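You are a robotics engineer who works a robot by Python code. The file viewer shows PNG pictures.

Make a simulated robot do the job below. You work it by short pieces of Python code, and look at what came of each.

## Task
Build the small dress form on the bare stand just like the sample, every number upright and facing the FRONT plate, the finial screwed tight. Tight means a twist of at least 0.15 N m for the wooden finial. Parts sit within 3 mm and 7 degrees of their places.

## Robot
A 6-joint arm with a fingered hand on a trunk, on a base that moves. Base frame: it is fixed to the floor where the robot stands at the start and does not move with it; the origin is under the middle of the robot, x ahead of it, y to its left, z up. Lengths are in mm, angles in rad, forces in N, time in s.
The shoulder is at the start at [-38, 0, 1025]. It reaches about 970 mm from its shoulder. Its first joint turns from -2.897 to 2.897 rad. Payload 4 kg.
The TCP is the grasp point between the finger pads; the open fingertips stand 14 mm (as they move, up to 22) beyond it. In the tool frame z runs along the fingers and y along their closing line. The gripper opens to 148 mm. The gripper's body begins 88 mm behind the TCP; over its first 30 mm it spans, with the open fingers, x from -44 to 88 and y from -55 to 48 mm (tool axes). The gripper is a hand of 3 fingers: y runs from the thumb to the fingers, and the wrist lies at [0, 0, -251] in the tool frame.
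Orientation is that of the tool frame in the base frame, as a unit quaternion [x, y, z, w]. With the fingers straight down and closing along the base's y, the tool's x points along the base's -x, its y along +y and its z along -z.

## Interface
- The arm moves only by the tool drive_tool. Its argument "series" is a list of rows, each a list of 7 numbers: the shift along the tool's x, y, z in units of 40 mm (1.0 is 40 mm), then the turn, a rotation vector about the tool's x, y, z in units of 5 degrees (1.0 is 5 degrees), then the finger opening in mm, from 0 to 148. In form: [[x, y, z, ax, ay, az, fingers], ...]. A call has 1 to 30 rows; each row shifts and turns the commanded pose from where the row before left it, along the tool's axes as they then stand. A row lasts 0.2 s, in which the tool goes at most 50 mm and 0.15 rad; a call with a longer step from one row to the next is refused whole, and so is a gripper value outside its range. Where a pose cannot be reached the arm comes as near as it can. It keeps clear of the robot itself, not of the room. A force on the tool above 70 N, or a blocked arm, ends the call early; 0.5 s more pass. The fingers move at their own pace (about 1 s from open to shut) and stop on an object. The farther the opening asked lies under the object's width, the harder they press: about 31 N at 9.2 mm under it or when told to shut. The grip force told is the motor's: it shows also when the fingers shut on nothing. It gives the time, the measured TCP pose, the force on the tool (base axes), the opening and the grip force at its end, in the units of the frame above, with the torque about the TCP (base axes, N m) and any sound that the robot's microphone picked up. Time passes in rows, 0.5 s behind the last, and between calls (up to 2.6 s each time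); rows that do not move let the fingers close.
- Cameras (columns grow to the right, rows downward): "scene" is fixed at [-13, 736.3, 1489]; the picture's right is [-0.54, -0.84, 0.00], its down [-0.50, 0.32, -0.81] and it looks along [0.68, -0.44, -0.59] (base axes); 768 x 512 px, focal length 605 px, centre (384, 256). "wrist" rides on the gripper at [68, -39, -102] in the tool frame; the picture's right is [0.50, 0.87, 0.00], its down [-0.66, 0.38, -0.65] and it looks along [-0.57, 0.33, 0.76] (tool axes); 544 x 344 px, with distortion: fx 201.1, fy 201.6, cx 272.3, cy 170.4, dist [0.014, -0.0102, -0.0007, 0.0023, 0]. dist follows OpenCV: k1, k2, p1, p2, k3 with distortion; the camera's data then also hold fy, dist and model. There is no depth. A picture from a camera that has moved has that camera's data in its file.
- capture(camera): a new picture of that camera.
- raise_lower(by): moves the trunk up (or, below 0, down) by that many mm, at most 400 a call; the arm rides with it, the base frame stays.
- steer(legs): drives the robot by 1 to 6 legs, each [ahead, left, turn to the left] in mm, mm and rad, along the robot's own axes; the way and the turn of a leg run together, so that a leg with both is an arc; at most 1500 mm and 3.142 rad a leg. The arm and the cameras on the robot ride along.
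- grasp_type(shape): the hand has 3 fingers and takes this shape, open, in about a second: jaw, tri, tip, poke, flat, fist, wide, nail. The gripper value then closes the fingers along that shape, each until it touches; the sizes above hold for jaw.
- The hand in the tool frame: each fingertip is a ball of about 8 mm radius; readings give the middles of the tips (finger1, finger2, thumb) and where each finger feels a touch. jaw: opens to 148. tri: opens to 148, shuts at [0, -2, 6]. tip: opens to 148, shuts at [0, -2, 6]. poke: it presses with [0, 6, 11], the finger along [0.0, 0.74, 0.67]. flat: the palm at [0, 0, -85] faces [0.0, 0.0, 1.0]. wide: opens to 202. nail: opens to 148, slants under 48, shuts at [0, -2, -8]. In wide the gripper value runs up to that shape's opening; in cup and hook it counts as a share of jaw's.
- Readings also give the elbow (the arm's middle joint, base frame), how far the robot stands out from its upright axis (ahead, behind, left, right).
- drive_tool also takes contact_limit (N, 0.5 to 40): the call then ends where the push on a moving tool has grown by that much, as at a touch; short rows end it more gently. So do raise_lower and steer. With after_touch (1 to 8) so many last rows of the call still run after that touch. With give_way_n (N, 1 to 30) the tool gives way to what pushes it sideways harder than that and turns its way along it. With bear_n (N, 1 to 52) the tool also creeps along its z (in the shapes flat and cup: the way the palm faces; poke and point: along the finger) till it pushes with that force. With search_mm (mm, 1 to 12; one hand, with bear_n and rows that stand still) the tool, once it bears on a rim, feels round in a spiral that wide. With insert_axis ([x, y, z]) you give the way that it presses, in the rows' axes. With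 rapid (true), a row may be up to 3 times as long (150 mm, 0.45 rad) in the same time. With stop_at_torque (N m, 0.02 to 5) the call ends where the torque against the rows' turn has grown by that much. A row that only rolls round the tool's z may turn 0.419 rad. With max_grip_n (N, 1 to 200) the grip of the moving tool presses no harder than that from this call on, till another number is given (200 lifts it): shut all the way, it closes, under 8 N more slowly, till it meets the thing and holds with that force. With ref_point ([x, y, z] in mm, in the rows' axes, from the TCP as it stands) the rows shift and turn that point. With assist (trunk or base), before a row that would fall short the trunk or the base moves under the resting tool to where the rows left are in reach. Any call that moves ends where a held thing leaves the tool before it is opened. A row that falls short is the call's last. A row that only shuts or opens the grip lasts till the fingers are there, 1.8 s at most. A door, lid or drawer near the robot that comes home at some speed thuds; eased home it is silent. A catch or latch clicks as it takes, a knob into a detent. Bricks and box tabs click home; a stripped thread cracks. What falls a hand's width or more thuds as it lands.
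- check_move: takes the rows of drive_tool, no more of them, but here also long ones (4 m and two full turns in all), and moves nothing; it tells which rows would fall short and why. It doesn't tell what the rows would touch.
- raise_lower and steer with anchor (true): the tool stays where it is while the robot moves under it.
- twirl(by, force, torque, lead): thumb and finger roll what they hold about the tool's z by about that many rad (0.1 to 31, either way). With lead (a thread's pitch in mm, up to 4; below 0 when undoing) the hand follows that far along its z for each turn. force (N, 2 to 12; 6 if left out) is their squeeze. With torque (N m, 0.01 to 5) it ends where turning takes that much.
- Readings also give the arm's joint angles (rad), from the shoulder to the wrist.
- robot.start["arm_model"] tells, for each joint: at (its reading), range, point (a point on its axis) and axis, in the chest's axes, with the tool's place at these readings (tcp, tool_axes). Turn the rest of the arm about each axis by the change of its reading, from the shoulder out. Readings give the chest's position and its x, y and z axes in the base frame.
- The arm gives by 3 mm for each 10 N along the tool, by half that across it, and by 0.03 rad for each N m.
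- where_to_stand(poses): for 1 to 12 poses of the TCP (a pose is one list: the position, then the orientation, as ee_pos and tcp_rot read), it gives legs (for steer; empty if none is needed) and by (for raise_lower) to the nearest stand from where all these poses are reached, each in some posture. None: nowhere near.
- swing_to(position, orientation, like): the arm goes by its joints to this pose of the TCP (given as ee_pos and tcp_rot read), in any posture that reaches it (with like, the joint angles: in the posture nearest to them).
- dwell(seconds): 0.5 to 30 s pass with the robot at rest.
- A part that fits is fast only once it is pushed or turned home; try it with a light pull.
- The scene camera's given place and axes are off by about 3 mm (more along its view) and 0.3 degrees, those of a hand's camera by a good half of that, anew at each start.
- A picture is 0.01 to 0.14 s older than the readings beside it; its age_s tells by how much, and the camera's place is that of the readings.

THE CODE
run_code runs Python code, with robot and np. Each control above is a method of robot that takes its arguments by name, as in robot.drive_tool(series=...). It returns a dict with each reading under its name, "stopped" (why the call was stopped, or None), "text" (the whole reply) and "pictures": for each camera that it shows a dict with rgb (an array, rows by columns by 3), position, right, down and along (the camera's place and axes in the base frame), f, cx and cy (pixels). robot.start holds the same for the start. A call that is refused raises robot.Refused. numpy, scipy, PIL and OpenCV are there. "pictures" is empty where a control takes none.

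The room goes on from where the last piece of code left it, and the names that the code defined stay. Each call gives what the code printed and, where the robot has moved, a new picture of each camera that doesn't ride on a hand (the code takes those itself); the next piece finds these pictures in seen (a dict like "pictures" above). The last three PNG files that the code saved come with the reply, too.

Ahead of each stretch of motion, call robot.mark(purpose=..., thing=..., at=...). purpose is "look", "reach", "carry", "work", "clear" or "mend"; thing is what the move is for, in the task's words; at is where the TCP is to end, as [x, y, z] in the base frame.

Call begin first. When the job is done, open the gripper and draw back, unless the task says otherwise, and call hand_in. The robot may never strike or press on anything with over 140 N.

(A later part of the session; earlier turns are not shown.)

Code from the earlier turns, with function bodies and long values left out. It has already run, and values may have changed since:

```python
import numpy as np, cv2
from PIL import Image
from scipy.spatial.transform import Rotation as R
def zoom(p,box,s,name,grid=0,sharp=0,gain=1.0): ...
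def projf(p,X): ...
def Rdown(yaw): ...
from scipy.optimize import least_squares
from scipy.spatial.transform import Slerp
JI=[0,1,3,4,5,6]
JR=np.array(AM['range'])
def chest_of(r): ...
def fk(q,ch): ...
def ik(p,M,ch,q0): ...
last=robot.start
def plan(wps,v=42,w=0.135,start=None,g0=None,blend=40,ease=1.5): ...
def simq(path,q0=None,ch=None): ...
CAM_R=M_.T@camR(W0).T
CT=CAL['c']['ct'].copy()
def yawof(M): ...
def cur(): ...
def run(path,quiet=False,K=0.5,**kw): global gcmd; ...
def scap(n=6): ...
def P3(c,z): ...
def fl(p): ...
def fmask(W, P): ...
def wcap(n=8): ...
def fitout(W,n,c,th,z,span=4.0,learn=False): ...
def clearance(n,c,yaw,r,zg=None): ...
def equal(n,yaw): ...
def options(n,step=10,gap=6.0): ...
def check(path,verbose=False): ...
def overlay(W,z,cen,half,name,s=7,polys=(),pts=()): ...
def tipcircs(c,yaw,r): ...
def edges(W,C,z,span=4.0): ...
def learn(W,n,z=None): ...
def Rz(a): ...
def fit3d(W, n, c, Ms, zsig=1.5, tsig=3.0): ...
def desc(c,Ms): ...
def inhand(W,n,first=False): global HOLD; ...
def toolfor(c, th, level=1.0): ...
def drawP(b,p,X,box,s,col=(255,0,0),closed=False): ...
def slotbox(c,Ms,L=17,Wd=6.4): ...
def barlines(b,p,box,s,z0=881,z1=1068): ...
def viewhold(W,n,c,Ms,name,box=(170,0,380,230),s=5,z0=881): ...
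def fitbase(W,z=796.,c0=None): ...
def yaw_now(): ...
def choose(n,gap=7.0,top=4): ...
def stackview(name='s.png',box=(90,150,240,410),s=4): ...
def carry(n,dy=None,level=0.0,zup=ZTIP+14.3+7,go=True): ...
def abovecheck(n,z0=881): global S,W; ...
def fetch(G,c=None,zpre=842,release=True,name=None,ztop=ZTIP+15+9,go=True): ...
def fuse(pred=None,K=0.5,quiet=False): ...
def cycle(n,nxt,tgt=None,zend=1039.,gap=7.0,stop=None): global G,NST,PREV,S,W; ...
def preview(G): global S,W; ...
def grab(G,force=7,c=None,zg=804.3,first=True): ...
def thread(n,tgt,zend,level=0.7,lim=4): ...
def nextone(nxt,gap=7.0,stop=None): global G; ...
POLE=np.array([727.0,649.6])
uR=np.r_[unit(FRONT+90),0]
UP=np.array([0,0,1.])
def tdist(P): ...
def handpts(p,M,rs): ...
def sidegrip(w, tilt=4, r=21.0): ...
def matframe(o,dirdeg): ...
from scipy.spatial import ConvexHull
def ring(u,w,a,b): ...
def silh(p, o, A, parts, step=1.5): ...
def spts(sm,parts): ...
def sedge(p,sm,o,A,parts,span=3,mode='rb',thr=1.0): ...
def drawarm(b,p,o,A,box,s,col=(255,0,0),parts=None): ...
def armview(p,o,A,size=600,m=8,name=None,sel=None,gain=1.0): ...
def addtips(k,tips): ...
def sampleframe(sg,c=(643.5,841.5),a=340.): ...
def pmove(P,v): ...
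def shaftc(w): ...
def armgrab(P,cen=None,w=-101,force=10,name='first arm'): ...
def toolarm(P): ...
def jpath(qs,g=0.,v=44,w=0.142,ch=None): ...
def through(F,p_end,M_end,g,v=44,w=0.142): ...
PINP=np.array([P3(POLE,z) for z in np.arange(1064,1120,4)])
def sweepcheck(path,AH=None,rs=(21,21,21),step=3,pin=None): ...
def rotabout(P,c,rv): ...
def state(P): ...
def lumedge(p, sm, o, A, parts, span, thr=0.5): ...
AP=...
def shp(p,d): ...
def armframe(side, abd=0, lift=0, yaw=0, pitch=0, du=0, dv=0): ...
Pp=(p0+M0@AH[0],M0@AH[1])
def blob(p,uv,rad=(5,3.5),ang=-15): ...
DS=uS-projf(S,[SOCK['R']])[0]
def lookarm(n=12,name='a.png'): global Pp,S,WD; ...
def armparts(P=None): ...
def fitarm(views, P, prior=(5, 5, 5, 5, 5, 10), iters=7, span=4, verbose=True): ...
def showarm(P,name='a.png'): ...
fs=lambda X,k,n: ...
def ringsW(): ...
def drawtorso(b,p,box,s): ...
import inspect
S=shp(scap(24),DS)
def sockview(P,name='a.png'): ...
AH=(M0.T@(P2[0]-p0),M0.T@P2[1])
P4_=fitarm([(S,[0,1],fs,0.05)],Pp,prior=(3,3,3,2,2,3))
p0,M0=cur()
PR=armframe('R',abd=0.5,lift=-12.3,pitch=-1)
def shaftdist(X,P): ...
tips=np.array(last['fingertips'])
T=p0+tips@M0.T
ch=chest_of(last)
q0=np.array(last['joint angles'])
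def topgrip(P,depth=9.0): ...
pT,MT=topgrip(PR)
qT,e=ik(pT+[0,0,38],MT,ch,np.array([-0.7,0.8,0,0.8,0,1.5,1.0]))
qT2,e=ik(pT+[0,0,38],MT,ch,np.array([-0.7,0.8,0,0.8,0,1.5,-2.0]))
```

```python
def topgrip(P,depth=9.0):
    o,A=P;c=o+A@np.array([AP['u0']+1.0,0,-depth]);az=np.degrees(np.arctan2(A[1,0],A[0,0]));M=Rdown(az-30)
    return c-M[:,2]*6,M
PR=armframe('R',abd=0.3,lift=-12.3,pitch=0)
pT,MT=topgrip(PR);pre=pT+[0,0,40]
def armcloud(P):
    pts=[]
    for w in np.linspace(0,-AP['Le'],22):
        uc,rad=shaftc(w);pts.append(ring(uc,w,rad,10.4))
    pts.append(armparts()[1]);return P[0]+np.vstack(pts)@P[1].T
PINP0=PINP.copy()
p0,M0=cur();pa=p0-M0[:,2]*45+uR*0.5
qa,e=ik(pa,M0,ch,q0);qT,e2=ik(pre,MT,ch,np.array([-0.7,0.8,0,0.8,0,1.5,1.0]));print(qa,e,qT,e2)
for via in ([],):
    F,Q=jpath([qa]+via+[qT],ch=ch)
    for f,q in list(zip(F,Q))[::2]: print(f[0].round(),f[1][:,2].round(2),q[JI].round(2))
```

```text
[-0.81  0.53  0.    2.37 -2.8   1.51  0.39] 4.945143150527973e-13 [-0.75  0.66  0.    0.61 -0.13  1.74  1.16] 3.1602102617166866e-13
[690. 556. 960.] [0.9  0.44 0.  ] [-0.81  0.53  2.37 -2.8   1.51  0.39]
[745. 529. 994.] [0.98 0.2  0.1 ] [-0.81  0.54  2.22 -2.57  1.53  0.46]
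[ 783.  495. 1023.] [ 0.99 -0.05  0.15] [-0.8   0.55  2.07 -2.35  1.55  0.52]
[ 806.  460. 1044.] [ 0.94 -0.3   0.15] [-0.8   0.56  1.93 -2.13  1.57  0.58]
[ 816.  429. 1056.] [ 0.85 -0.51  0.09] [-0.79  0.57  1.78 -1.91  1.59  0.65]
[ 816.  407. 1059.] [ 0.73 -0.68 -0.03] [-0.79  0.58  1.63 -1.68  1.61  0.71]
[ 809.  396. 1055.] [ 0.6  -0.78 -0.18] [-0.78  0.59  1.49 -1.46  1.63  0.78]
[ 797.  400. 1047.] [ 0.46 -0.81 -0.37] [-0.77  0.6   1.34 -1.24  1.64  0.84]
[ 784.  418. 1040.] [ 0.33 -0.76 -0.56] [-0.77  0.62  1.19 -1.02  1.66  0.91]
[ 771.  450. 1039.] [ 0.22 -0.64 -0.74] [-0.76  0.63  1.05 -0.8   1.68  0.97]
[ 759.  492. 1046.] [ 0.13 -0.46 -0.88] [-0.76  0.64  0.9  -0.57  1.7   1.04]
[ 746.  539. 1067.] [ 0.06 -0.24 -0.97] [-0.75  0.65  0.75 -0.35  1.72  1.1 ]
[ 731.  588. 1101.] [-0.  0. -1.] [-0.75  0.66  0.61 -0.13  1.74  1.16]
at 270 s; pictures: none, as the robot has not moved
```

```python
PINP=np.vstack([PINP0,armcloud(PR)])
sl=Slerp([0,1],R.from_matrix([M0,MT]));print(np.degrees(R.from_matrix(MT@M0.T).magnitude()))
def mid(t,az=0): return R.from_euler('z',az,degrees=True).as_matrix()@sl(t).as_matrix()
wps=[(pa,M0,34,15),(np.array([690,530,1010.]),mid(0.35,-12),38),(np.array([700,535,1085.]),mid(0.72,-12),42),(np.array([722,570,1108.]),mid(0.95),44,20),(pre,MT,44)]
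path=plan(wps,g0=34);check(path);sweepcheck(path,rs=(28,28,28),step=2)
Q,E=simq(path);print(np.abs(np.diff(Q,axis=0)).max(0).round(2))
```

```text
166.02537715371835
rows 25 ik err 72.9 q end [-0.59  0.91  0.    0.1  -2.86 -2.01 -2.  ] max dq 1.48
[716. 568. 960.] fingers: low 912 form 4 | camera 114 | body 89 [-0.79  0.55  2.28 -2.82  1.45  0.38]
[690. 551. 970.] fingers: low 927 form 29 | camera 140 | body 120 [-0.79  0.45  2.4  -2.86  1.41  0.26]
[690. 543. 984.] fingers: low 952 form 30 | camera 141 | body 125 [-0.78  0.3   2.42 -2.86  1.17  0.01]
[ 690.  537. 1000.] fingers: low 979 form 30 | camera 135 | body 128 [-0.77  0.14  2.4  -2.86  0.84 -0.27]
[ 692.  533. 1017.] fingers: low 996 form 29 | camera 125 | body 125 [-0.73  0.02  2.31 -2.86  0.45 -0.55]
[ 693.  532. 1034.] fingers: low 1011 form 27 | camera 117 | body 120 [-0.68 -0.03  2.16 -2.86  0.05 -0.82]
[ 696.  533. 1051.] fingers: low 1030 form 26 | camera 112 | body 117 [-0.44  0.03  2.01 -1.97 -0.53 -2.05]
[ 698.  535. 1067.] fingers: low 1048 form 27 | camera 111 | body 115 [-0.47  0.07  1.81 -2.45 -0.7  -1.74]
[ 702.  540. 1081.] fingers: low 1063 form 28 | camera 113 | body 114 [-0.51  0.14  1.59 -2.73 -0.92 -1.64]
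[ 708.  548. 1093.] fingers: low 1077 form 22 | camera 99 | body 114 [-0.55  0.24  1.38 -2.86 -1.14 -1.72]
[ 715.  559. 1101.] fingers: low 1088 form 18 | camera 83 | body 113 [-0.55  0.35  1.18 -2.86 -1.33 -1.9 ]
[ 721.  569. 1105.] fingers: low 1096 form 17 | camera 71 | body 98 [-0.56  0.47  0.96 -2.86 -1.52 -2.06]
[ 731.  588. 1101.] fingers: low 1095 form 15 | camera 61 | body 78 [-0.59  0.91  0.1  -2.86 -2.01 -2.  ]
[0.25 0.32 0.   0.63 1.24 0.54 1.48]
at 270 s; pictures: none, as the robot has not moved
```

```python
def wristpath(pts,qa,qb,dip=0.6,n=24,ch=None,tw=None):
    # TCP along a smooth line through pts, wrist joints blended from qa to qb
    from scipy.interpolate import PchipInterpolator
    ch=ch or chest_of(last);pts=np.array(pts,float);tk=np.linspace(0,1,len(pts)) if tw is None else tw
    ts=np.linspace(0,1,n+1);Pp_=PchipInterpolator(tk,pts)(ts);q=qa.copy();F=[];Q=[]
    for t,p in zip(ts,Pp_):
        w=qa[4:]+(qb[4:]-qa[4:])*t;w[1]-=dip*np.sin(np.pi*t)
        def f(x):
            qq=np.r_[x[0],x[1],0,x[2],w];return fk(qq,ch)[0]-p
        s=least_squares(f,q[[0,1,3]]);q=np.r_[s.x[0],s.x[1],0,s.x[2],w];F.append(fk(q,ch)[:2]);Q.append(q)
    return F,np.array(Q)
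for dip in (0.5,0.8,1.0):
    F,Q=wristpath([pa,(700,520,1005),(710,515,1060),(720,545,1100),pre],qa,qT,dip)
    rot=sum(R.from_matrix(F[i+1][1]@F[i][1].T).magnitude() for i in range(len(F)-1));print(dip,np.degrees(rot),Q[:,3].max(),Q[:,1].min())
F,Q=wristpath([pa,(700,520,1005),(710,515,1060),(720,545,1100),pre],qa,qT,0.8)
n=len(F)-1
wps=[(pa,M0,34,12)]+[(F[i][0],F[i][1],34+10*i/n,6) for i in range(1,n)]+[(pre,MT,44)]
path=plan(wps,g0=34);check(path);sweepcheck(path,rs=(28,28,28),step=2)
Q,E=simq(path);print(np.abs(np.diff(Q,axis=0)).max(0).round(2))
```

```text
0.5 200.3489353342594 2.368702731190897 0.22636767699081847
0.8 207.14710062772002 2.3723632209959606 0.09465859194474323
1.0 212.7049869770034 2.3743753112654 0.02937824952536056
rows 30 ik err 0.0 q end [-0.75  0.66  0.    0.61 -0.13  1.74  1.16] max dq 0.15
[715. 568. 960.] fingers: low 912 form 4 | camera 114 | body 89 [-0.79  0.55  2.28 -2.82  1.45  0.38]
[692. 544. 970.] fingers: low 923 form 23 | camera 148 | body 120 [-0.86  0.44  2.37 -2.64  1.38  0.44]
[696. 530. 985.] fingers: low 940 form 23 | camera 157 | body 118 [-0.91  0.33  2.34 -2.41  1.2   0.5 ]
[699. 522. 999.] fingers: low 959 form 25 | camera 159 | body 114 [-0.93  0.25  2.29 -2.21  1.06  0.56]
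[ 702.  519. 1013.] fingers: low 977 form 25 | camera 156 | body 107 [-0.95  0.19  2.23 -2.02  0.95  0.61]
[ 704.  517. 1029.] fingers: low 998 form 28 | camera 150 | body 102 [-0.95  0.14  2.16 -1.84  0.87  0.67]
[ 707.  516. 1045.] fingers: low 1021 form 39 | camera 142 | body 100 [-0.95  0.11  2.09 -1.65  0.83  0.72]
[ 710.  515. 1060.] fingers: low 1043 form 33 | camera 132 | body 101 [-0.94  0.1   2.01 -1.47  0.83  0.78]
[ 713.  519. 1074.] fingers: low 1057 form 22 | camera 119 | body 102 [-0.94  0.1   1.91 -1.28  0.86  0.83]
[ 716.  528. 1088.] fingers: low 1069 form 15 | camera 107 | body 104 [-0.95  0.13  1.77 -1.09  0.94  0.89]
[ 718.  539. 1098.] fingers: low 1077 form 15 | camera 99 | body 103 [-0.94  0.19  1.61 -0.9   1.04  0.94]
[ 721.  549. 1100.] fingers: low 1081 form 16 | camera 79 | body 92 [-0.92  0.27  1.41 -0.72  1.18  0.99]
[ 724.  560. 1101.] fingers: low 1085 form 15 | camera 62 | body 84 [-0.88  0.37  1.2  -0.54  1.33  1.04]
[ 727.  572. 1101.] fingers: low 1089 form 15 | camera 55 | body 79 [-0.82  0.49  0.94 -0.35  1.51  1.1 ]
[ 731.  586. 1101.] fingers: low 1095 form 15 | camera 60 | body 78 [-0.76  0.63  0.66 -0.16  1.7   1.15]
[ 731.  588. 1101.] fingers: low 1095 form 15 | camera 61 | body 78 [-0.75  0.66  0.61 -0.13  1.74  1.16]
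[0.04 0.07 0.   0.15 0.13 0.11 0.04]
at 270 s; pictures: none, as the robot has not moved
```

```python
F,Q=wristpath([pa,(698,518,1005),(708,512,1060),(718,540,1103),pre],qa,qT,0.55)
n=len(F)-1
wps=[(pa,M0,34,12)]+[(F[i][0],F[i][1],34+10*i/n,6) for i in range(1,n)]+[(pre,MT,44)]
path=plan(wps,g0=34);ok=check(path);sweepcheck(path,rs=(28,28,28),step=4)
if ok:
    robot.mark(purpose='clear',thing='first arm',at=fl(pa))
    r=run([(p0,M0,34.),(p0-M0[:,2]*6+uR*0.5,M0,34.),(p0-M0[:,2]*20+uR*0.5,M0,34.)],K=0.3)
    print(r['touch'])
    path=plan([(pa,M0,34,12)]+wps[1:]);check(path)
    robot.mark(purpose='reach',thing='first arm',at=fl(pre))
    r=run(path,K=0.7)
    WD=wcap(12);S=shp(scap(12),DS)
    Image.fromarray(zoom(WD,(122,20,422,320),3,None,sharp=0.5)).save('b.png')
    box=np.array((110,150,230,290));b=zoom(S,box,6,None,sharp=0.5);b2=b.copy();drawarm(b2,S,*PR,box,6);Image.fromarray(np.hstack([b,b2])).save('a.png')
```

```text
rows 29 ik err 0.0 q end [-0.75  0.66  0.    0.61 -0.13  1.74  1.16] max dq 0.14
[715. 568. 960.] fingers: low 912 form 4 | camera 114 | body 89 [-0.79  0.55  2.28 -2.82  1.45  0.38]
[695. 526. 988.] fingers: low 941 form 25 | camera 159 | body 120 [-0.93  0.37  2.33 -2.37  1.29  0.52]
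[ 701.  515. 1019.] fingers: low 981 form 27 | camera 154 | body 107 [-1.    0.26  2.19 -1.95  1.12  0.64]
[ 706.  512. 1051.] fingers: low 1024 form 40 | camera 136 | body 95 [-1.01  0.2   2.01 -1.57  1.07  0.75]
[ 712.  518. 1081.] fingers: low 1066 form 17 | camera 108 | body 95 [-1.    0.21  1.76 -1.21  1.12  0.85]
[ 717.  537. 1102.] fingers: low 1084 form 19 | camera 87 | body 92 [-0.96  0.29  1.43 -0.84  1.27  0.96]
[ 724.  561. 1103.] fingers: low 1089 form 16 | camera 54 | body 80 [-0.86  0.46  1.02 -0.47  1.5   1.07]
[ 731.  588. 1101.] fingers: low 1095 form 15 | camera 61 | body 78 [-0.75  0.66  0.61 -0.13  1.74  1.16]
time_s=271.4; stopped=None; ee_pos=[712.8, 565.0, 959.2]; ft_force=[-0.2, 0.0, 0.6]; wrist_torque=[-0.01, -0.02, -0.02]; gripper_width=34.0; grasp_force=0.1; fingertips=[[22.6, 11.3, 5.6], [-22.3, 12.9, 5.7], [-0.4, -25.3, 5.6]]; joint angles=[-0.785, 0.543, 0.0, 2.295, -2.822, 1.457, 0.379]
    {"joints allow a turn about the tool's z of": [2.618, -3.316]}
   off plan [ 0.5  -0.79 -0.  ] [-0.07  0.01  0.02]
Traceback (most recent call last):
  File "code88", line 8, in <module>
    print(r['touch'])
          ~^^^^^^^^^
KeyError: 'touch'
at 271 s; pictures: scene
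```

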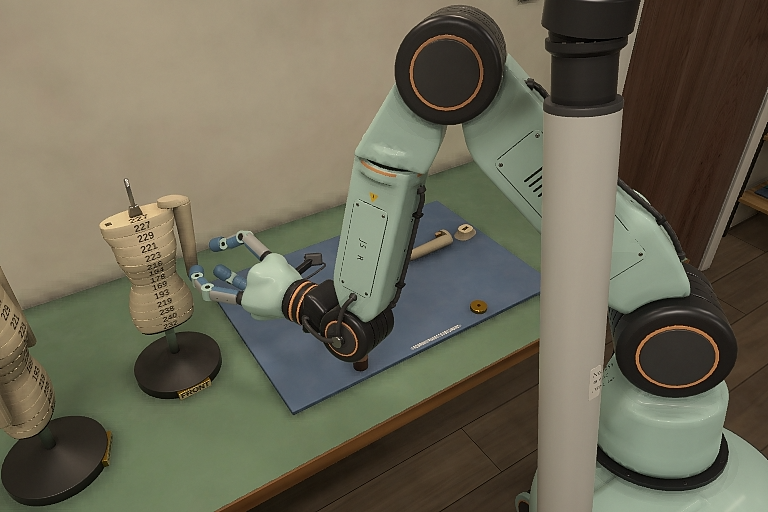

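```python
S=shp(scap(24),DS);SR1=S
fall=lambda X,k,n:(X[:,2]>-105)&~((k==0)&(X[:,0]<22)&(X[:,2]<-12)&(X[:,2]>-45))
PRf=fitarm([(S,[0,1],fall,0.05)],PR,prior=(2,2,1,2,2,3));print(state(PRf))
box=np.array((130,185,220,285));b=zoom(S,box,8,None,sharp=0.5);b2=b.copy();drawarm(b2,S,*PRf,box,8);Image.fromarray(np.hstack([b,b2])).save('c.png')
path=plan([(pa,M0,34,12)]+wps[1:]);ok=check(path)
if ok:
    robot.mark(purpose='reach',thing='first arm',at=fl(pre))
    r=run(path,K=0.7)
    WD=wcap(12);S=shp(scap(12),DS)
    Image.fromarray(zoom(WD,(122,20,422,320),3,None,sharp=0.5)).save('b.png')
```

```text
fit [-4.53 -0.16 -0.42  1.2   4.82  0.84 -0.    0.  ] [153]
peg tip vs R socket (out,back,up) [ -0.44  -1.52 -10.8 ]  yaw 0.8 abd -4.5 pitch 1.2
rows 29 ik err 0.0 q end [-0.75  0.66  0.    0.61 -0.13  1.74  1.17] max dq 0.13
time_s=277.7; stopped=None; ee_pos=[729.8, 587.9, 1101.0]; ft_force=[-0.1, 0.0, 0.1]; wrist_torque=[-0.05, 0.0, 0.01]; gripper_width=41.9; grasp_force=0.0; fingertips=[[26.6, 15.0, 6.5], [-25.1, 14.5, 5.2], [0.4, -28.8, 5.6]]; joint angles=[-0.747, 0.644, 0.0, 0.632, -0.131, 1.721, 1.171]
    {"joints allow a turn about the tool's z of": [1.745, -4.189]}
   off plan [-1.68 -0.77  0.26] [-0.03 -0.32 -0.26]
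at 278 s; pictures: scene, c.png, b.png
```

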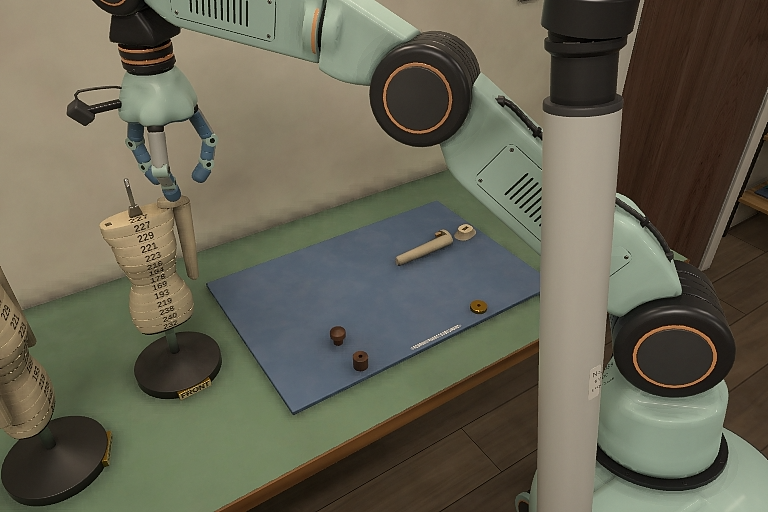

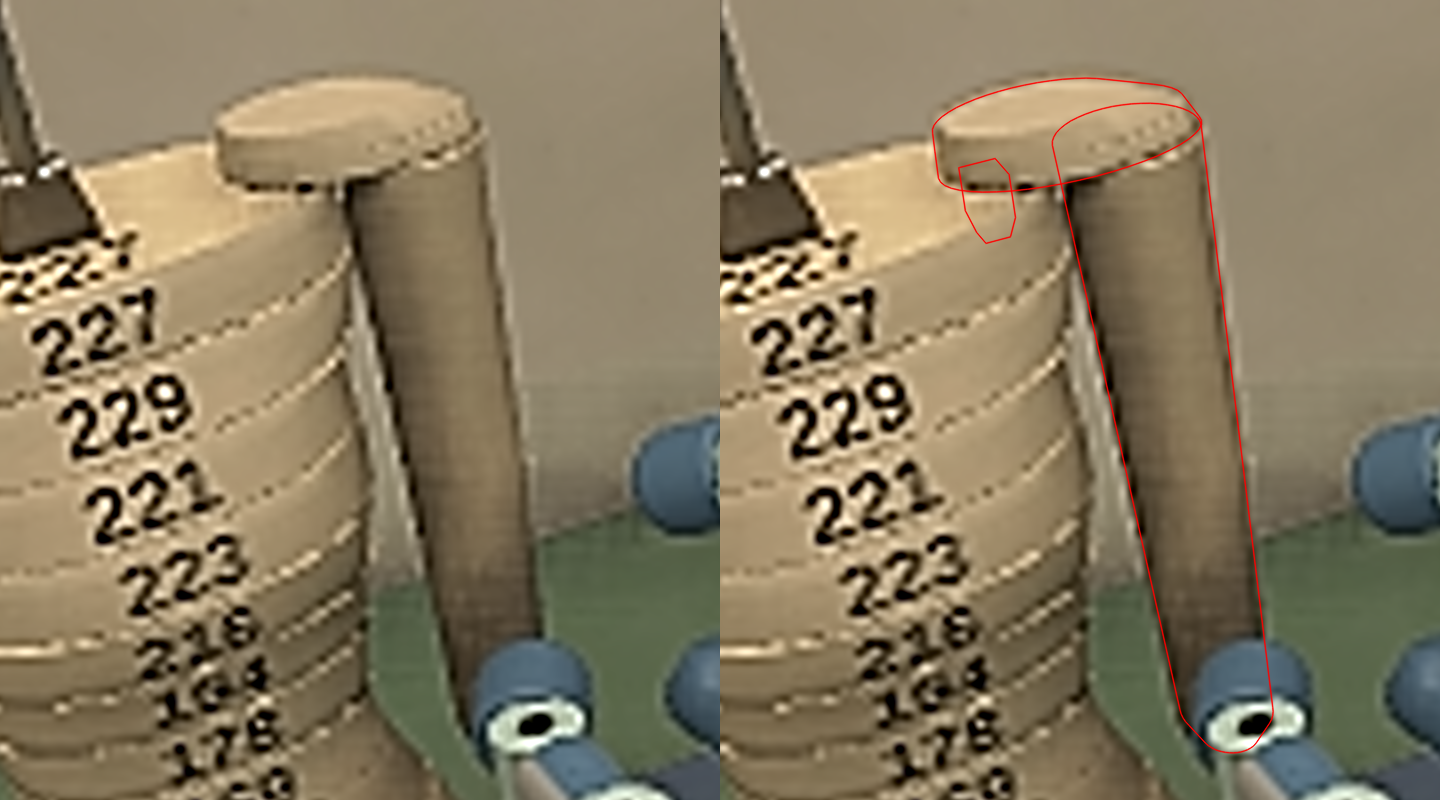

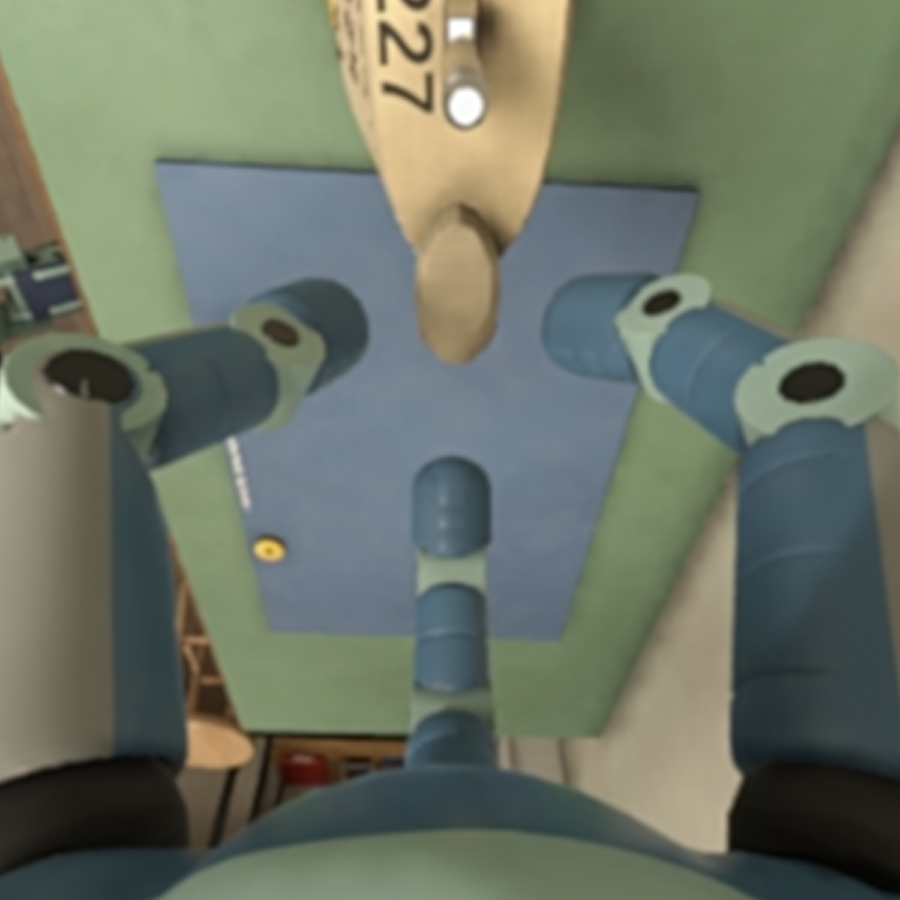

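```python
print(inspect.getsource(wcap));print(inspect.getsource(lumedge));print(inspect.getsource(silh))
b=armview(WD,*PRf,800,sel=-14,m=22)
box=np.array((232,35,312,155));b=zoom(WD,box,8,None,sharp=0.5);b2=b.copy();drawarm(b2,WD,*PRf,box,8)
for X in (P3(POLE,1119),P3(POLE,1077)):
    u=(projf(WD,np.array([X]))[0]-box[:2]+0.5)*8-0.5;cv2.circle(b2,(int(u[0]),int(u[1])),3,(0,255,255),-1)
Image.fromarray(np.hstack([b,b2])).save('a.png')
```

```text
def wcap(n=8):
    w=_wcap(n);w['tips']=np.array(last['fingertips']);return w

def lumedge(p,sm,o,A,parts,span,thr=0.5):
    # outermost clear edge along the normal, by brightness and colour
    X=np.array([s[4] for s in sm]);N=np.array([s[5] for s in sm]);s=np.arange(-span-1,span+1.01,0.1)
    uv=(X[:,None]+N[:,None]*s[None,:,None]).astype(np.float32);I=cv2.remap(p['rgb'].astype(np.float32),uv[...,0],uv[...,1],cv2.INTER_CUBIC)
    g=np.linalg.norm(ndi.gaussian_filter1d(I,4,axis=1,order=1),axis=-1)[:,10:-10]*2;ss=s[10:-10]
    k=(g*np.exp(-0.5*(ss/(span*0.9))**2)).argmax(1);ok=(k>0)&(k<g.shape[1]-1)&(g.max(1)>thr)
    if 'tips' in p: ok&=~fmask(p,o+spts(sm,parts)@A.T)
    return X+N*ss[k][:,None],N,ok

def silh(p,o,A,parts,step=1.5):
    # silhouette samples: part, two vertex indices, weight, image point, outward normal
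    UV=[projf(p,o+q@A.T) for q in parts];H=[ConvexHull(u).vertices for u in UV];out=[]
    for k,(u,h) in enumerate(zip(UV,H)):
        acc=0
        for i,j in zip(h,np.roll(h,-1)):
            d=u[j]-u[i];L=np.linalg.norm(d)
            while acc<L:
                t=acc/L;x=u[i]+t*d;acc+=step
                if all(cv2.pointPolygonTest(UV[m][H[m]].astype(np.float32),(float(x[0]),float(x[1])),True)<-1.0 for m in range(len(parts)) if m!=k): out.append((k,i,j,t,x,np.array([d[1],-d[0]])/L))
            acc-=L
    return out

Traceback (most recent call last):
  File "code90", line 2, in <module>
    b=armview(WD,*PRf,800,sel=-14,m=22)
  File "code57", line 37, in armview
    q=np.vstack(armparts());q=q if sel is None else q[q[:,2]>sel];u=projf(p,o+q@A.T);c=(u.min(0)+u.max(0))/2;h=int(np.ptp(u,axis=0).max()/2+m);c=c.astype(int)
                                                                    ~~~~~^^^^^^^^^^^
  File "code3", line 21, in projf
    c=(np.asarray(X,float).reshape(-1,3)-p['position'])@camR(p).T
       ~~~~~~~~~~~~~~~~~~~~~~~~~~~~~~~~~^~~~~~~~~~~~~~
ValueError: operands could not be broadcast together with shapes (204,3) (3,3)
at 278 s; pictures: none, as the robot has not moved
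```

```python
print(WD['position'])
import types
used={}
for k,f in list(globals().items()):
    if isinstance(f,types.FunctionType) and f.__globals__ is globals():
        def names(c):
            s=set(c.co_names)
            for x in c.co_consts:
                if isinstance(x,types.CodeType): s|=names(x)
            return s
        for nm in names(f.__code__):
            if nm in globals() and not isinstance(globals()[nm],(types.FunctionType,types.ModuleType,type)): used.setdefault(nm,[]).append(k)
for k in sorted(used): print(k,used[k][:5])
```

```text
[[ 822.43  535.85  964.16]
 [ 761.11  571.18 1054.95]
 [ 662.43  626.35 1204.48]]
AH ['toolarm', 'lookarm']
AP ['armframe', 'armparts', 'state', 'shaftdist', 'topgrip']
BAinit ['BA']
BK ['sockview']
CAL ['BA', 'scap']
CAM_R ['lookpose', 'fakecam', 'toolR', 'toolcam', '_wcap']
CAM_T ['lookpose', 'fakecam', 'BA']
CT ['meas', 'toolcam', '_wcap', 'addtips', 'sweepcheck']
DS ['lookarm']
EE ['BA']
EST ['cur', 'fuse']
FLAT ['BA']
FORCE ['_grab']
FRONT ['carry', 'barlines', 'fitbase', 'thread', 'choose']
G ['nextone']
GR ['gpose']
GROW ['grasp', 'clearance', 'equal']
HOLD ['inhand', 'toolfor']
JA ['fk_chest']
JI ['fk_chest', 'ik', 'sweepcheck']
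JP ['fk_chest']
JR ['ik']
KD ['tdist']
LEFT ['clearance', 'cycle', 'preview']
LOG ['fuse']
MT ['toolcam', '_wcap', 'addtips']
NST ['cycle', 'nextone']
OB ['BA']
OBST ['clearance']
PICS ['BA']
PINP ['sweepcheck']
POLE ['carry', 'barlines', 'fitbase', 'choose', 'abovecheck']
POSE ['un']
PREV ['fetch', 'cycle']
P_ ['addtips']
Pp ['lookarm']
RB ['clearance', 'equal', 'tipcircs']
S ['abovecheck', 'preview', 'lookarm', 'showarm', 'sockview']
S0 ['BA']
SLI ['grasp', 'gpose', 'setpose', 'fitout', 'clearance']
SOCK ['armframe', 'state', 'sockview']
SS ['px2w', 'w2px']
T ['proj', 'projf', 'chest_of', 'fk', 'ik']
TH ['ringsW']
TORSO ['tdist']
T_ax ['fk_chest']
T_tcp ['fk_chest']
UP ['armframe', 'sampleframe', 'state']
W ['abovecheck', 'cycle', 'preview', '_grab']
W0 ['fakecam']
WD ['lookarm', 'showarm']
XR ['px2w', 'w2px']
YR ['px2w', 'w2px']
ZG ['clearance', 'fetch']
ZM ['clearance']
ZS ['tdist', 'sampleframe']
ZT ['learn', 'inhand', 'preview']
ZTIP ['thread', 'abovecheck', 'nextone']
c_ ['ray', 'projf', 'fitcirc', 'fitslot', 'circ']
erf ['fitslot']
gcmd ['plan', 'run', 'fetch', 'armgrab']
keys ['un']
last ['upd', 'simq', 'meas', 'fuse', 'wcap']
q_at ['fk_chest']
r_ ['ik', 'plan', 'torows', 'fitslot', 'BA']
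rings ['ringsW']
robot ['cap', 'run', 'meas', 'carry', 'thread']
sl ['mid']
tt ['ring']
uR ['armframe', 'state', 'sockview']
x ['ik', 'fitslot', 'BA', 'fitout', 'equal']
at 278 s; pictures: none, as the robot has not moved
```

```python
MTOP=MT.copy();res=[]
for k,v in list(globals().items()):
    if isinstance(v,dict) and 'tcp' in v and 'M' in v and 'rgb' in v and np.shape(v['position'])==(3,):
        C=np.array([v['right'],v['down'],v['along']]).T
        m=np.r_[v['M'].T@(v['position']-v['tcp'])-CT,R.from_matrix(CAM_R.T@v['M'].T@C).as_rotvec()];res.append((k,m));print(k,m[:3],np.degrees(m[3:]))
```

```text
W [ 0.25 -0.65 -1.  ] [-0.01  0.14 -0.11]
W4 [ 0.25 -0.65 -1.  ] [-0.01  0.14 -0.11]
W5 [ 0.25 -0.65 -1.  ] [-0.01  0.14 -0.11]
W6 [ 0.25 -0.65 -1.  ] [-0.01  0.14 -0.11]
W7 [ 0.25 -0.65 -1.  ] [-0.01  0.14 -0.11]
W8 [ 0.25 -0.65 -1.  ] [-0.01  0.14 -0.11]
W9 [ 0.25 -0.65 -1.  ] [-0.01  0.14 -0.11]
W10 [ 0.25 -0.65 -1.  ] [-0.01  0.14 -0.11]
Wa [ 0.25 -0.65 -1.  ] [-0.01  0.14 -0.11]
W227 [ 0.25 -0.65 -1.  ] [-0.01  0.14 -0.11]
WA [ 0.25 -0.65 -1.  ] [-0.01  0.14 -0.11]
w0 [ 0.25 -0.65 -1.  ] [-0.  0.  0.]
w1 [ 0.25 -0.65 -1.  ] [-0. -0. -0.]
w2 [ 0.25 -0.65 -1.  ] [-0.  0.  0.]
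w3 [ 0.25 -0.65 -1.  ] [-0.  0. -0.]
WB [ 0.25 -0.65 -1.  ] [-0.01  0.14 -0.11]
WC [ 0.25 -0.65 -1.  ] [-0.01  0.14 -0.11]
WC2 [ 0.25 -0.65 -1.  ] [-0.01  0.14 -0.11]
at 278 s; pictures: none, as the robot has not moved
```

```python
MT=dict(res)['WC2'].copy()
WD=wcap(12)
box=np.array((232,35,312,155));b=zoom(WD,box,8,None,sharp=0.5);b2=b.copy();drawarm(b2,WD,*PRf,box,8)
for X in (P3(POLE,1119),P3(POLE,1077)):
    u=(projf(WD,np.array([X]))[0]-box[:2]+0.5)*8-0.5;cv2.circle(b2,(int(u[0]),int(u[1])),3,(0,255,255),-1)
Image.fromarray(np.hstack([b,b2])).save('a.png')
Pw=fitarm([(WD,[1],None,0.02)],PRf,prior=(3,3,0.3,0.2,0.2,3));print(state(Pw),Pw[0]-PRf[0])
```

```text
fit [-0.28  1.57 -0.14 -0.02  0.04  0.3   0.   -0.  ] [137]
peg tip vs R socket (out,back,up) [ -0.72  -0.07 -10.88]  yaw 1.1 abd -4.6 pitch 1.1 [ 1.43  0.37 -0.08]
at 278 s; pictures: a.png
```

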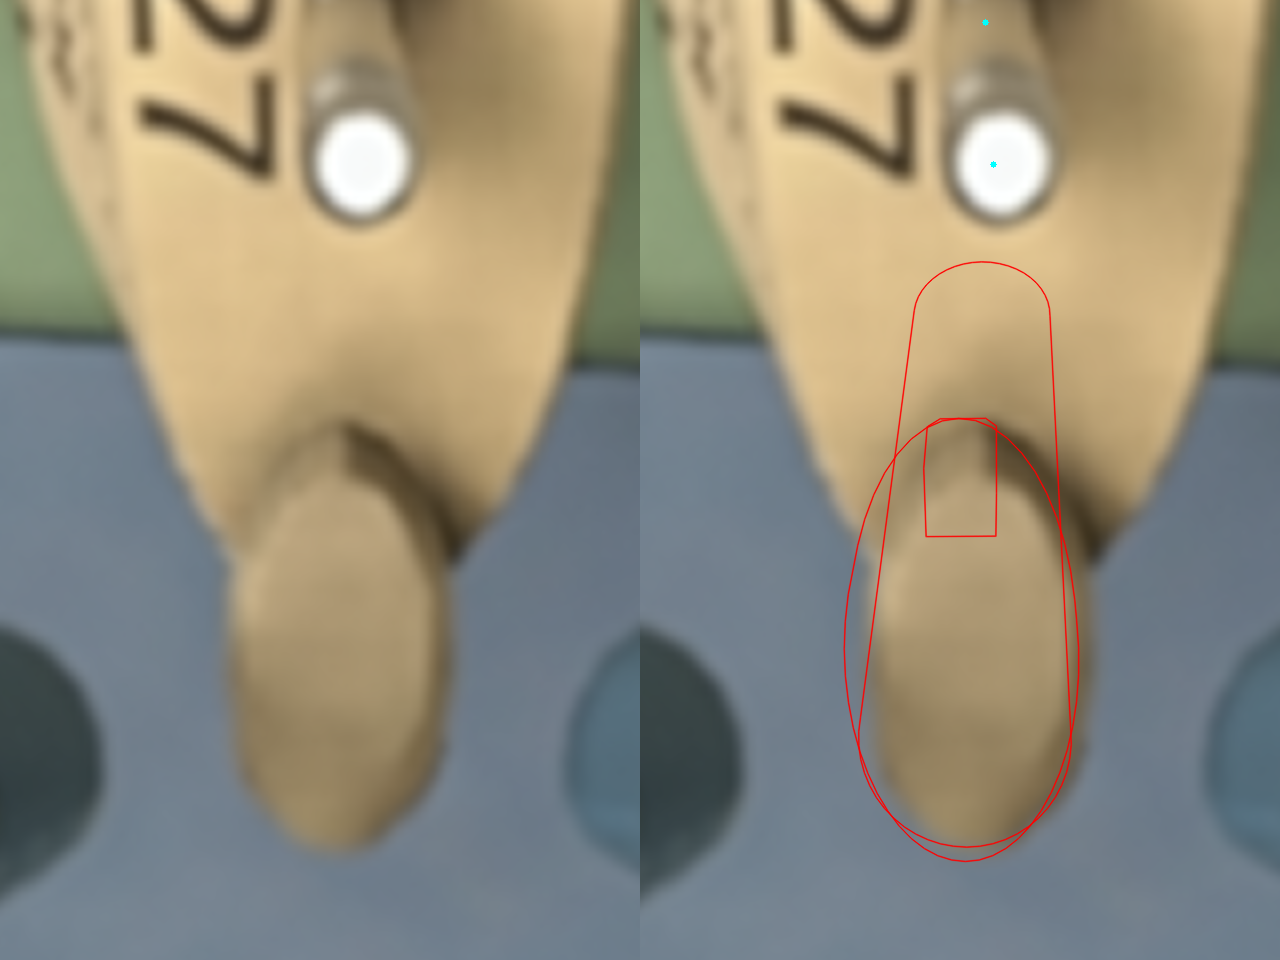

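```python
def topgrip(P,depth=9.5):
    o,A=P;c=o+A@np.array([AP['u0']+1.2,0,-depth]);M=A@Rdown(-30)
    return c-M[:,2]*6,M
pG,MG=topgrip(Pw);print(pG,MG[:,2],yawof(MG))
PINP=PINP0
path=plan([(pG-MG[:,2]*18,MG,42,8),(pG,MG,42)],v=14,w=0.05,ease=0.5);check(path)
for p,M,g in path:
    H=handpts(p,M,(29,)*3);capp=Pw[0]+armparts()[1]@Pw[1].T;eq=ConvexHull(capp).equations
    print(p.round(),'cap %.1f torso %.1f cam-pin %.0f'%((H@eq[:,:3].T+eq[:,3]).max(1).min()-9.3,tdist(H).min()-9.3,np.linalg.norm(p+M@CT-P3(POLE,1119))))
robot.mark(purpose='reach',thing='first arm',at=fl(pG))
r=run(path,K=0.3,contact_limit=3)
if not r['stopped']:
    p0,M0=cur();r=run([(p0,M0,0.)],max_grip_n=8,K=0.2)
WD=wcap(12);S=shp(scap(12),DS)
box=np.array((222,45,322,195));b=zoom(WD,box,6,None,sharp=0.5);b2=b.copy();drawarm(b2,WD,*Pw,box,6);Image.fromarray(np.hstack([b,b2])).save('b.png')
box=np.array((130,165,220,285));b=zoom(S,box,7,None,sharp=0.5);b2=b.copy();drawarm(b2,S,*Pw,box,7);Image.fromarray(np.hstack([b,b2])).save('c.png')
```

```text
[ 731.58  588.27 1060.15] [ 0.01  0.08 -1.  ] -114.80698312151662
rows 4 ik err 0.0 q end [-0.71  0.54  0.    0.93 -0.07  1.46  1.14] max dq 0.12
[ 731.  587. 1092.] cap 9.9 torso 17.3 cam-pin 79
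[ 731.  587. 1080.] cap 6.0 torso 9.1 cam-pin 69
[ 731.  588. 1068.] cap 5.4 torso 5.1 cam-pin 57
[ 732.  588. 1060.] cap 2.2 torso 4.1 cam-pin 50
time_s=279.8; stopped=None; ee_pos=[732.3, 588.6, 1061.1]; ft_force=[0.5, 0.0, -0.5]; wrist_torque=[-0.01, -0.02, -0.01]; gripper_width=41.7; grasp_force=0.0; fingertips=[[24.5, 15.3, 5.9], [-25.1, 14.5, 5.2], [0.4, -28.8, 5.6]]; joint angles=[-0.712, 0.55, 0.0, 0.92, -0.068, 1.466, 1.136]
    {"joints allow a turn about the tool's z of": [1.745, -4.014]}
   off plan [ 0.7  -0.35  0.49] [ 0.06 -0.02  0.05]
time_s=281.3; stopped=None; ee_pos=[732.9, 586.8, 1059.0]; ft_force=[-0.4, -1.5, 0.0]; wrist_torque=[0.0, -0.06, 0.01]; gripper_width=21.1; grasp_force=7.5; fingertips=[[16.1, 10.4, 5.6], [-15.1, 8.1, 6.6], [0.5, -17.8, 6.1]]; joint angles=[-0.712, 0.552, 0.0, 0.918, -0.068, 1.468, 1.134]
    {'mean force': [-0.25, -0.37, 0.0], 'touch': [[12.6, 4.7, 5.5], [-9.3, 5.7, 6.5], [2.7, -13.4, 6.1]], "joints allow a turn about the tool's z of": [1.745, -4.014]}
   off plan [ 0.93  0.07 -0.67] [ 0.07 -0.01 -0.06]
at 281 s; pictures: scene, b.png, c.png
```

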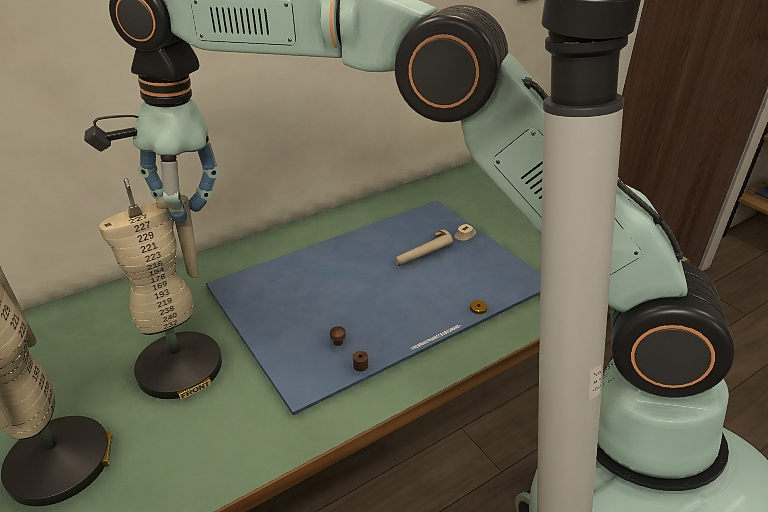

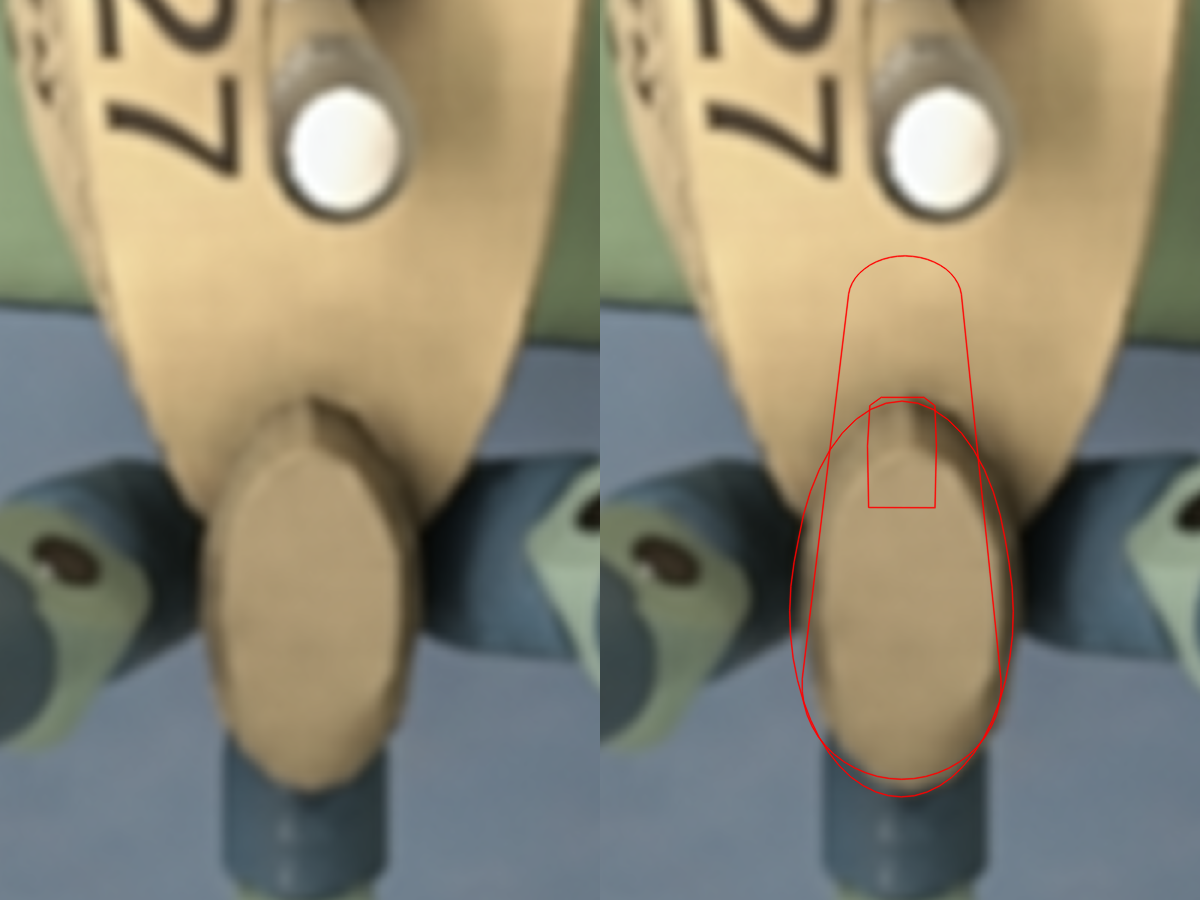

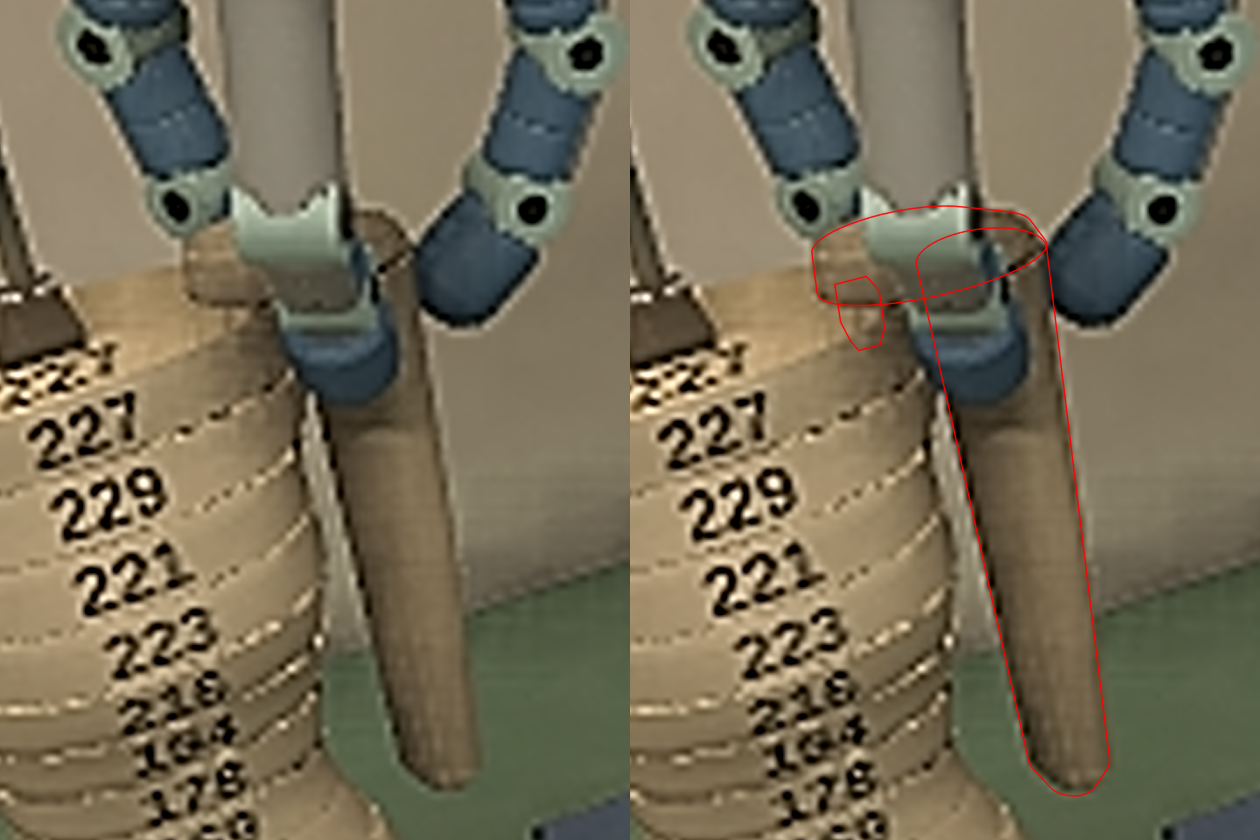

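```python
WRref=WD;SRref=S
Pw2=fitarm([(WD,[1],None,0.02)],Pw,prior=(2,2,0.3,0.2,0.2,3));print(state(Pw2))
p0,M0=cur();AH1=AH;AH=(M0.T@(Pw2[0]-p0),M0.T@Pw2[1]);print(AH[0],np.degrees(R.from_matrix(AH[1]@Rdown(-30)).as_rotvec()))
PL=armframe('L',abd=0,lift=8);pL,ML=toolarm(PL);print(pL,yawof(ML))
ch=chest_of(last)
for dx,dy in ((0,0),(0,127),(15,85),(20,75),(22,65)):
    c2=(ch[0]+[dx,dy,0],ch[1]);s='%s: '%((dx,dy),)
    q,e=ik(pL,ML,c2,np.array([-0.8,0.6,0,0.8,0,1.5,-2.0]));s+='L J3 %.2f J5 %.2f J6 %.2f e %.0f | '%(q[3],q[5],q[6],e)
    q,e=ik(P3(POLE,1152),Rdown(-30),c2,np.array([-0.8,0.6,0,0.8,0,1.5,0]));s+='top J3 %.2f J5 %.2f e %.0f | side'%(q[3],q[5],e)
    for roll in (-27,-20,-10,-5,0):
        P=armframe('R',lift=5,yaw=0);M=P[1]@R.from_euler('z',roll,degrees=True).as_matrix()@AH1[1].T;c=P[0]+P[1]@np.array([28,0,-101.]);p=c-M@(AH1[0]+AH1[1]@np.array([28,0,-101.]))
        q,e=ik(p,M,c2,np.array([-0.78,0.53,0,2.25,-2.8,1.4,0.37]));s+=' az%.0f:(%.2f,%.2f,e%.0f)'%(np.degrees(np.arctan2(M[1,2],M[0,2])),q[3],q[4],e)
    print(s)
for roll in (-35,-30,-25,-20,-10,0):
    out=[]
    for lift in (5,-12):
        P=armframe('R',lift=lift,abd=1);M=P[1]@R.from_euler('z',roll,degrees=True).as_matrix()@AH1[1].T;c=P[0]+P[1]@np.array([28,0,-101.]);p=c-M@(AH1[0]+AH1[1]@np.array([28,0,-101.]))
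        out+=[tdist(handpts(p,M,(10,21.5,12))).min()-9.3,tdist(handpts(p,M,(25,25,25))).min()-9.3]
    print('az %.0f'%np.degrees(np.arctan2(M[1,2],M[0,2])),np.round(out,1))
```

```text
fit [-0.54  1.13 -0.36 -0.01  0.03  1.    0.   -0.  ] [166]
peg tip vs R socket (out,back,up) [ -1.27   0.62 -11.16]  yaw 2.1 abd -4.6 pitch 1.1
[ 23.05 -12.95  -3.13] [ 0.02 -0.01 -1.  ]
[ 723.43  711.73 1081.47] 62.99788682750807
(0, 0): L J3 0.21 J5 1.77 J6 -1.84 e 31 | top J3 0.21 J5 1.89 e 28 | side az-2:(1.98,-2.16,e0) az5:(2.07,-2.31,e0) az15:(2.16,-2.55,e0) az20:(2.20,-2.69,e0) az25:(2.23,-2.82,e0)
(0, 127): L J3 0.79 J5 1.62 J6 -1.94 e 0 | top J3 0.74 J5 1.76 e 0 | side az-2:(2.32,-2.34,e0) az5:(2.38,-2.52,e0) az15:(2.44,-2.81,e0) az20:(2.45,-2.86,e10) az25:(2.45,-2.86,e27)
(15, 85): L J3 0.64 J5 1.69 J6 -1.88 e 0 | top J3 0.62 J5 1.81 e 0 | side az-2:(2.24,-2.24,e0) az5:(2.32,-2.41,e0) az15:(2.39,-2.68,e0) az20:(2.42,-2.83,e0) az25:(2.43,-2.86,e13)
(20, 75): L J3 0.60 J5 1.71 J6 -1.87 e 0 | top J3 0.59 J5 1.83 e 0 | side az-2:(2.23,-2.21,e0) az5:(2.30,-2.38,e0) az15:(2.38,-2.65,e0) az20:(2.41,-2.80,e0) az25:(2.42,-2.86,e9)
(22, 65): L J3 0.52 J5 1.75 J6 -1.86 e 0 | top J3 0.52 J5 1.86 e 0 | side az-2:(2.21,-2.20,e0) az5:(2.28,-2.36,e0) az15:(2.37,-2.63,e0) az20:(2.40,-2.77,e0) az25:(2.41,-2.86,e6)
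az -10 [-12.8 -15.4  -9.6 -12.1]
az -5 [-10.6 -13.2  -6.9 -10.2]
az 0 [ -7.8 -11.4  -4.7  -7.7]
az 5 [ -6.4 -10.2  -3.1  -5.9]
az 15 [-2.4 -4.7  1.  -1.2]
az 25 [2.3 0.3 5.8 3.7]
at 281 s; pictures: none, as the robot has not moved
```

```python
p0,M0=cur();A=M0@AH[1];z=1084.
def sweeparm(path):
    out=[]
    for p,M,g in path:
        X=armcloud((p+M@AH[0],M@AH[1]));H=handpts(p,M,(18,18,18))
        out.append((p.round().tolist(),round(float(tdist(X).min())),round(float(min(tdist(H).min(),np.linalg.norm(H[:,None]-PINP,axis=2).min()-3)-9.3))))
    print(*out,sep='\n')
y0=yawof(M0)
wps=[(p0+A[:,2]*6,M0,0.,0),(p0+A[:,2]*16,M0,0.,3),(np.array([722,574,z]),Rdown(y0+12),0.,12),(np.array([682,562,z]),Rdown(y0+50),0.,25),(np.array([645,567,z]),Rdown(y0+90),0.)]
path=[(p0+A[:,2]*3,M0,0.),(p0+A[:,2]*8,M0,0.)]+plan(wps[1:],start=(p0+A[:,2]*8,M0),v=25,w=0.12,ease=1.0);ok=check(path);sweeparm(path)
if ok:
    robot.mark(purpose='carry',thing='first arm',at=fl(pL))
    r=run(path,K=0.5)
    WD=wcap(12);S=shp(scap(12),DS);p1,M1=cur();Pp=(p1+M1@AH[0],M1@AH[1])
    box=np.array((222,45,322,195));b=zoom(WD,box,6,None,sharp=0.5);b2=b.copy();drawarm(b2,WD,*Pp,box,6);Image.fromarray(np.hstack([b,b2])).save('b.png')
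    u=projf(S,armcloud(Pp));box=np.r_[u.min(0)-15,u.max(0)+15].astype(int);b=zoom(S,box,6,None,sharp=0.5);b2=b.copy();drawarm(b2,S,*Pp,box,6);Image.fromarray(np.hstack([b,b2])).save('c.png')
```

```text
rows 17 ik err 0.0 q end [-0.82  0.33  0.    1.23 -0.14  1.45 -0.31] max dq 0.11
([732.0, 588.0, 1063.0], 3, 2)
([732.0, 588.0, 1068.0], 3, 2)
([731.0, 585.0, 1077.0], 5, 5)
([726.0, 579.0, 1081.0], 12, 8)
([719.0, 574.0, 1083.0], 19, 11)
([713.0, 571.0, 1084.0], 23, 13)
([706.0, 569.0, 1084.0], 28, 15)
([699.0, 567.0, 1084.0], 33, 19)
([692.0, 566.0, 1084.0], 38, 25)
([685.0, 564.0, 1084.0], 43, 32)
([679.0, 564.0, 1084.0], 48, 39)
([672.0, 564.0, 1084.0], 51, 47)
([666.0, 564.0, 1084.0], 55, 53)
([660.0, 565.0, 1084.0], 58, 52)
([654.0, 566.0, 1084.0], 62, 52)
([647.0, 567.0, 1084.0], 66, 52)
([645.0, 567.0, 1084.0], 68, 53)
time_s=285.2; stopped=None; ee_pos=[645.3, 565.9, 1082.9]; ft_force=[0.3, -0.8, -0.2]; wrist_torque=[0.0, 0.02, -0.03]; gripper_width=21.6; grasp_force=8.4; fingertips=[[17.5, 8.9, 5.3], [-13.7, 6.2, 5.1], [0.5, -17.8, 6.1]]; joint angles=[-0.822, 0.33, 0.0, 1.241, -0.14, 1.438, -0.312]
    {'touch': [[13.7, 4.2, 4.7], [-8.5, 5.1, 5.3], [2.7, -13.4, 4.8]], "joints allow a turn about the tool's z of": [3.316, -2.618]}
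   off plan [ 0.12 -0.71 -0.43] [ 0.4  -0.2   0.04]
at 285 s; pictures: scene, b.png, c.png
```

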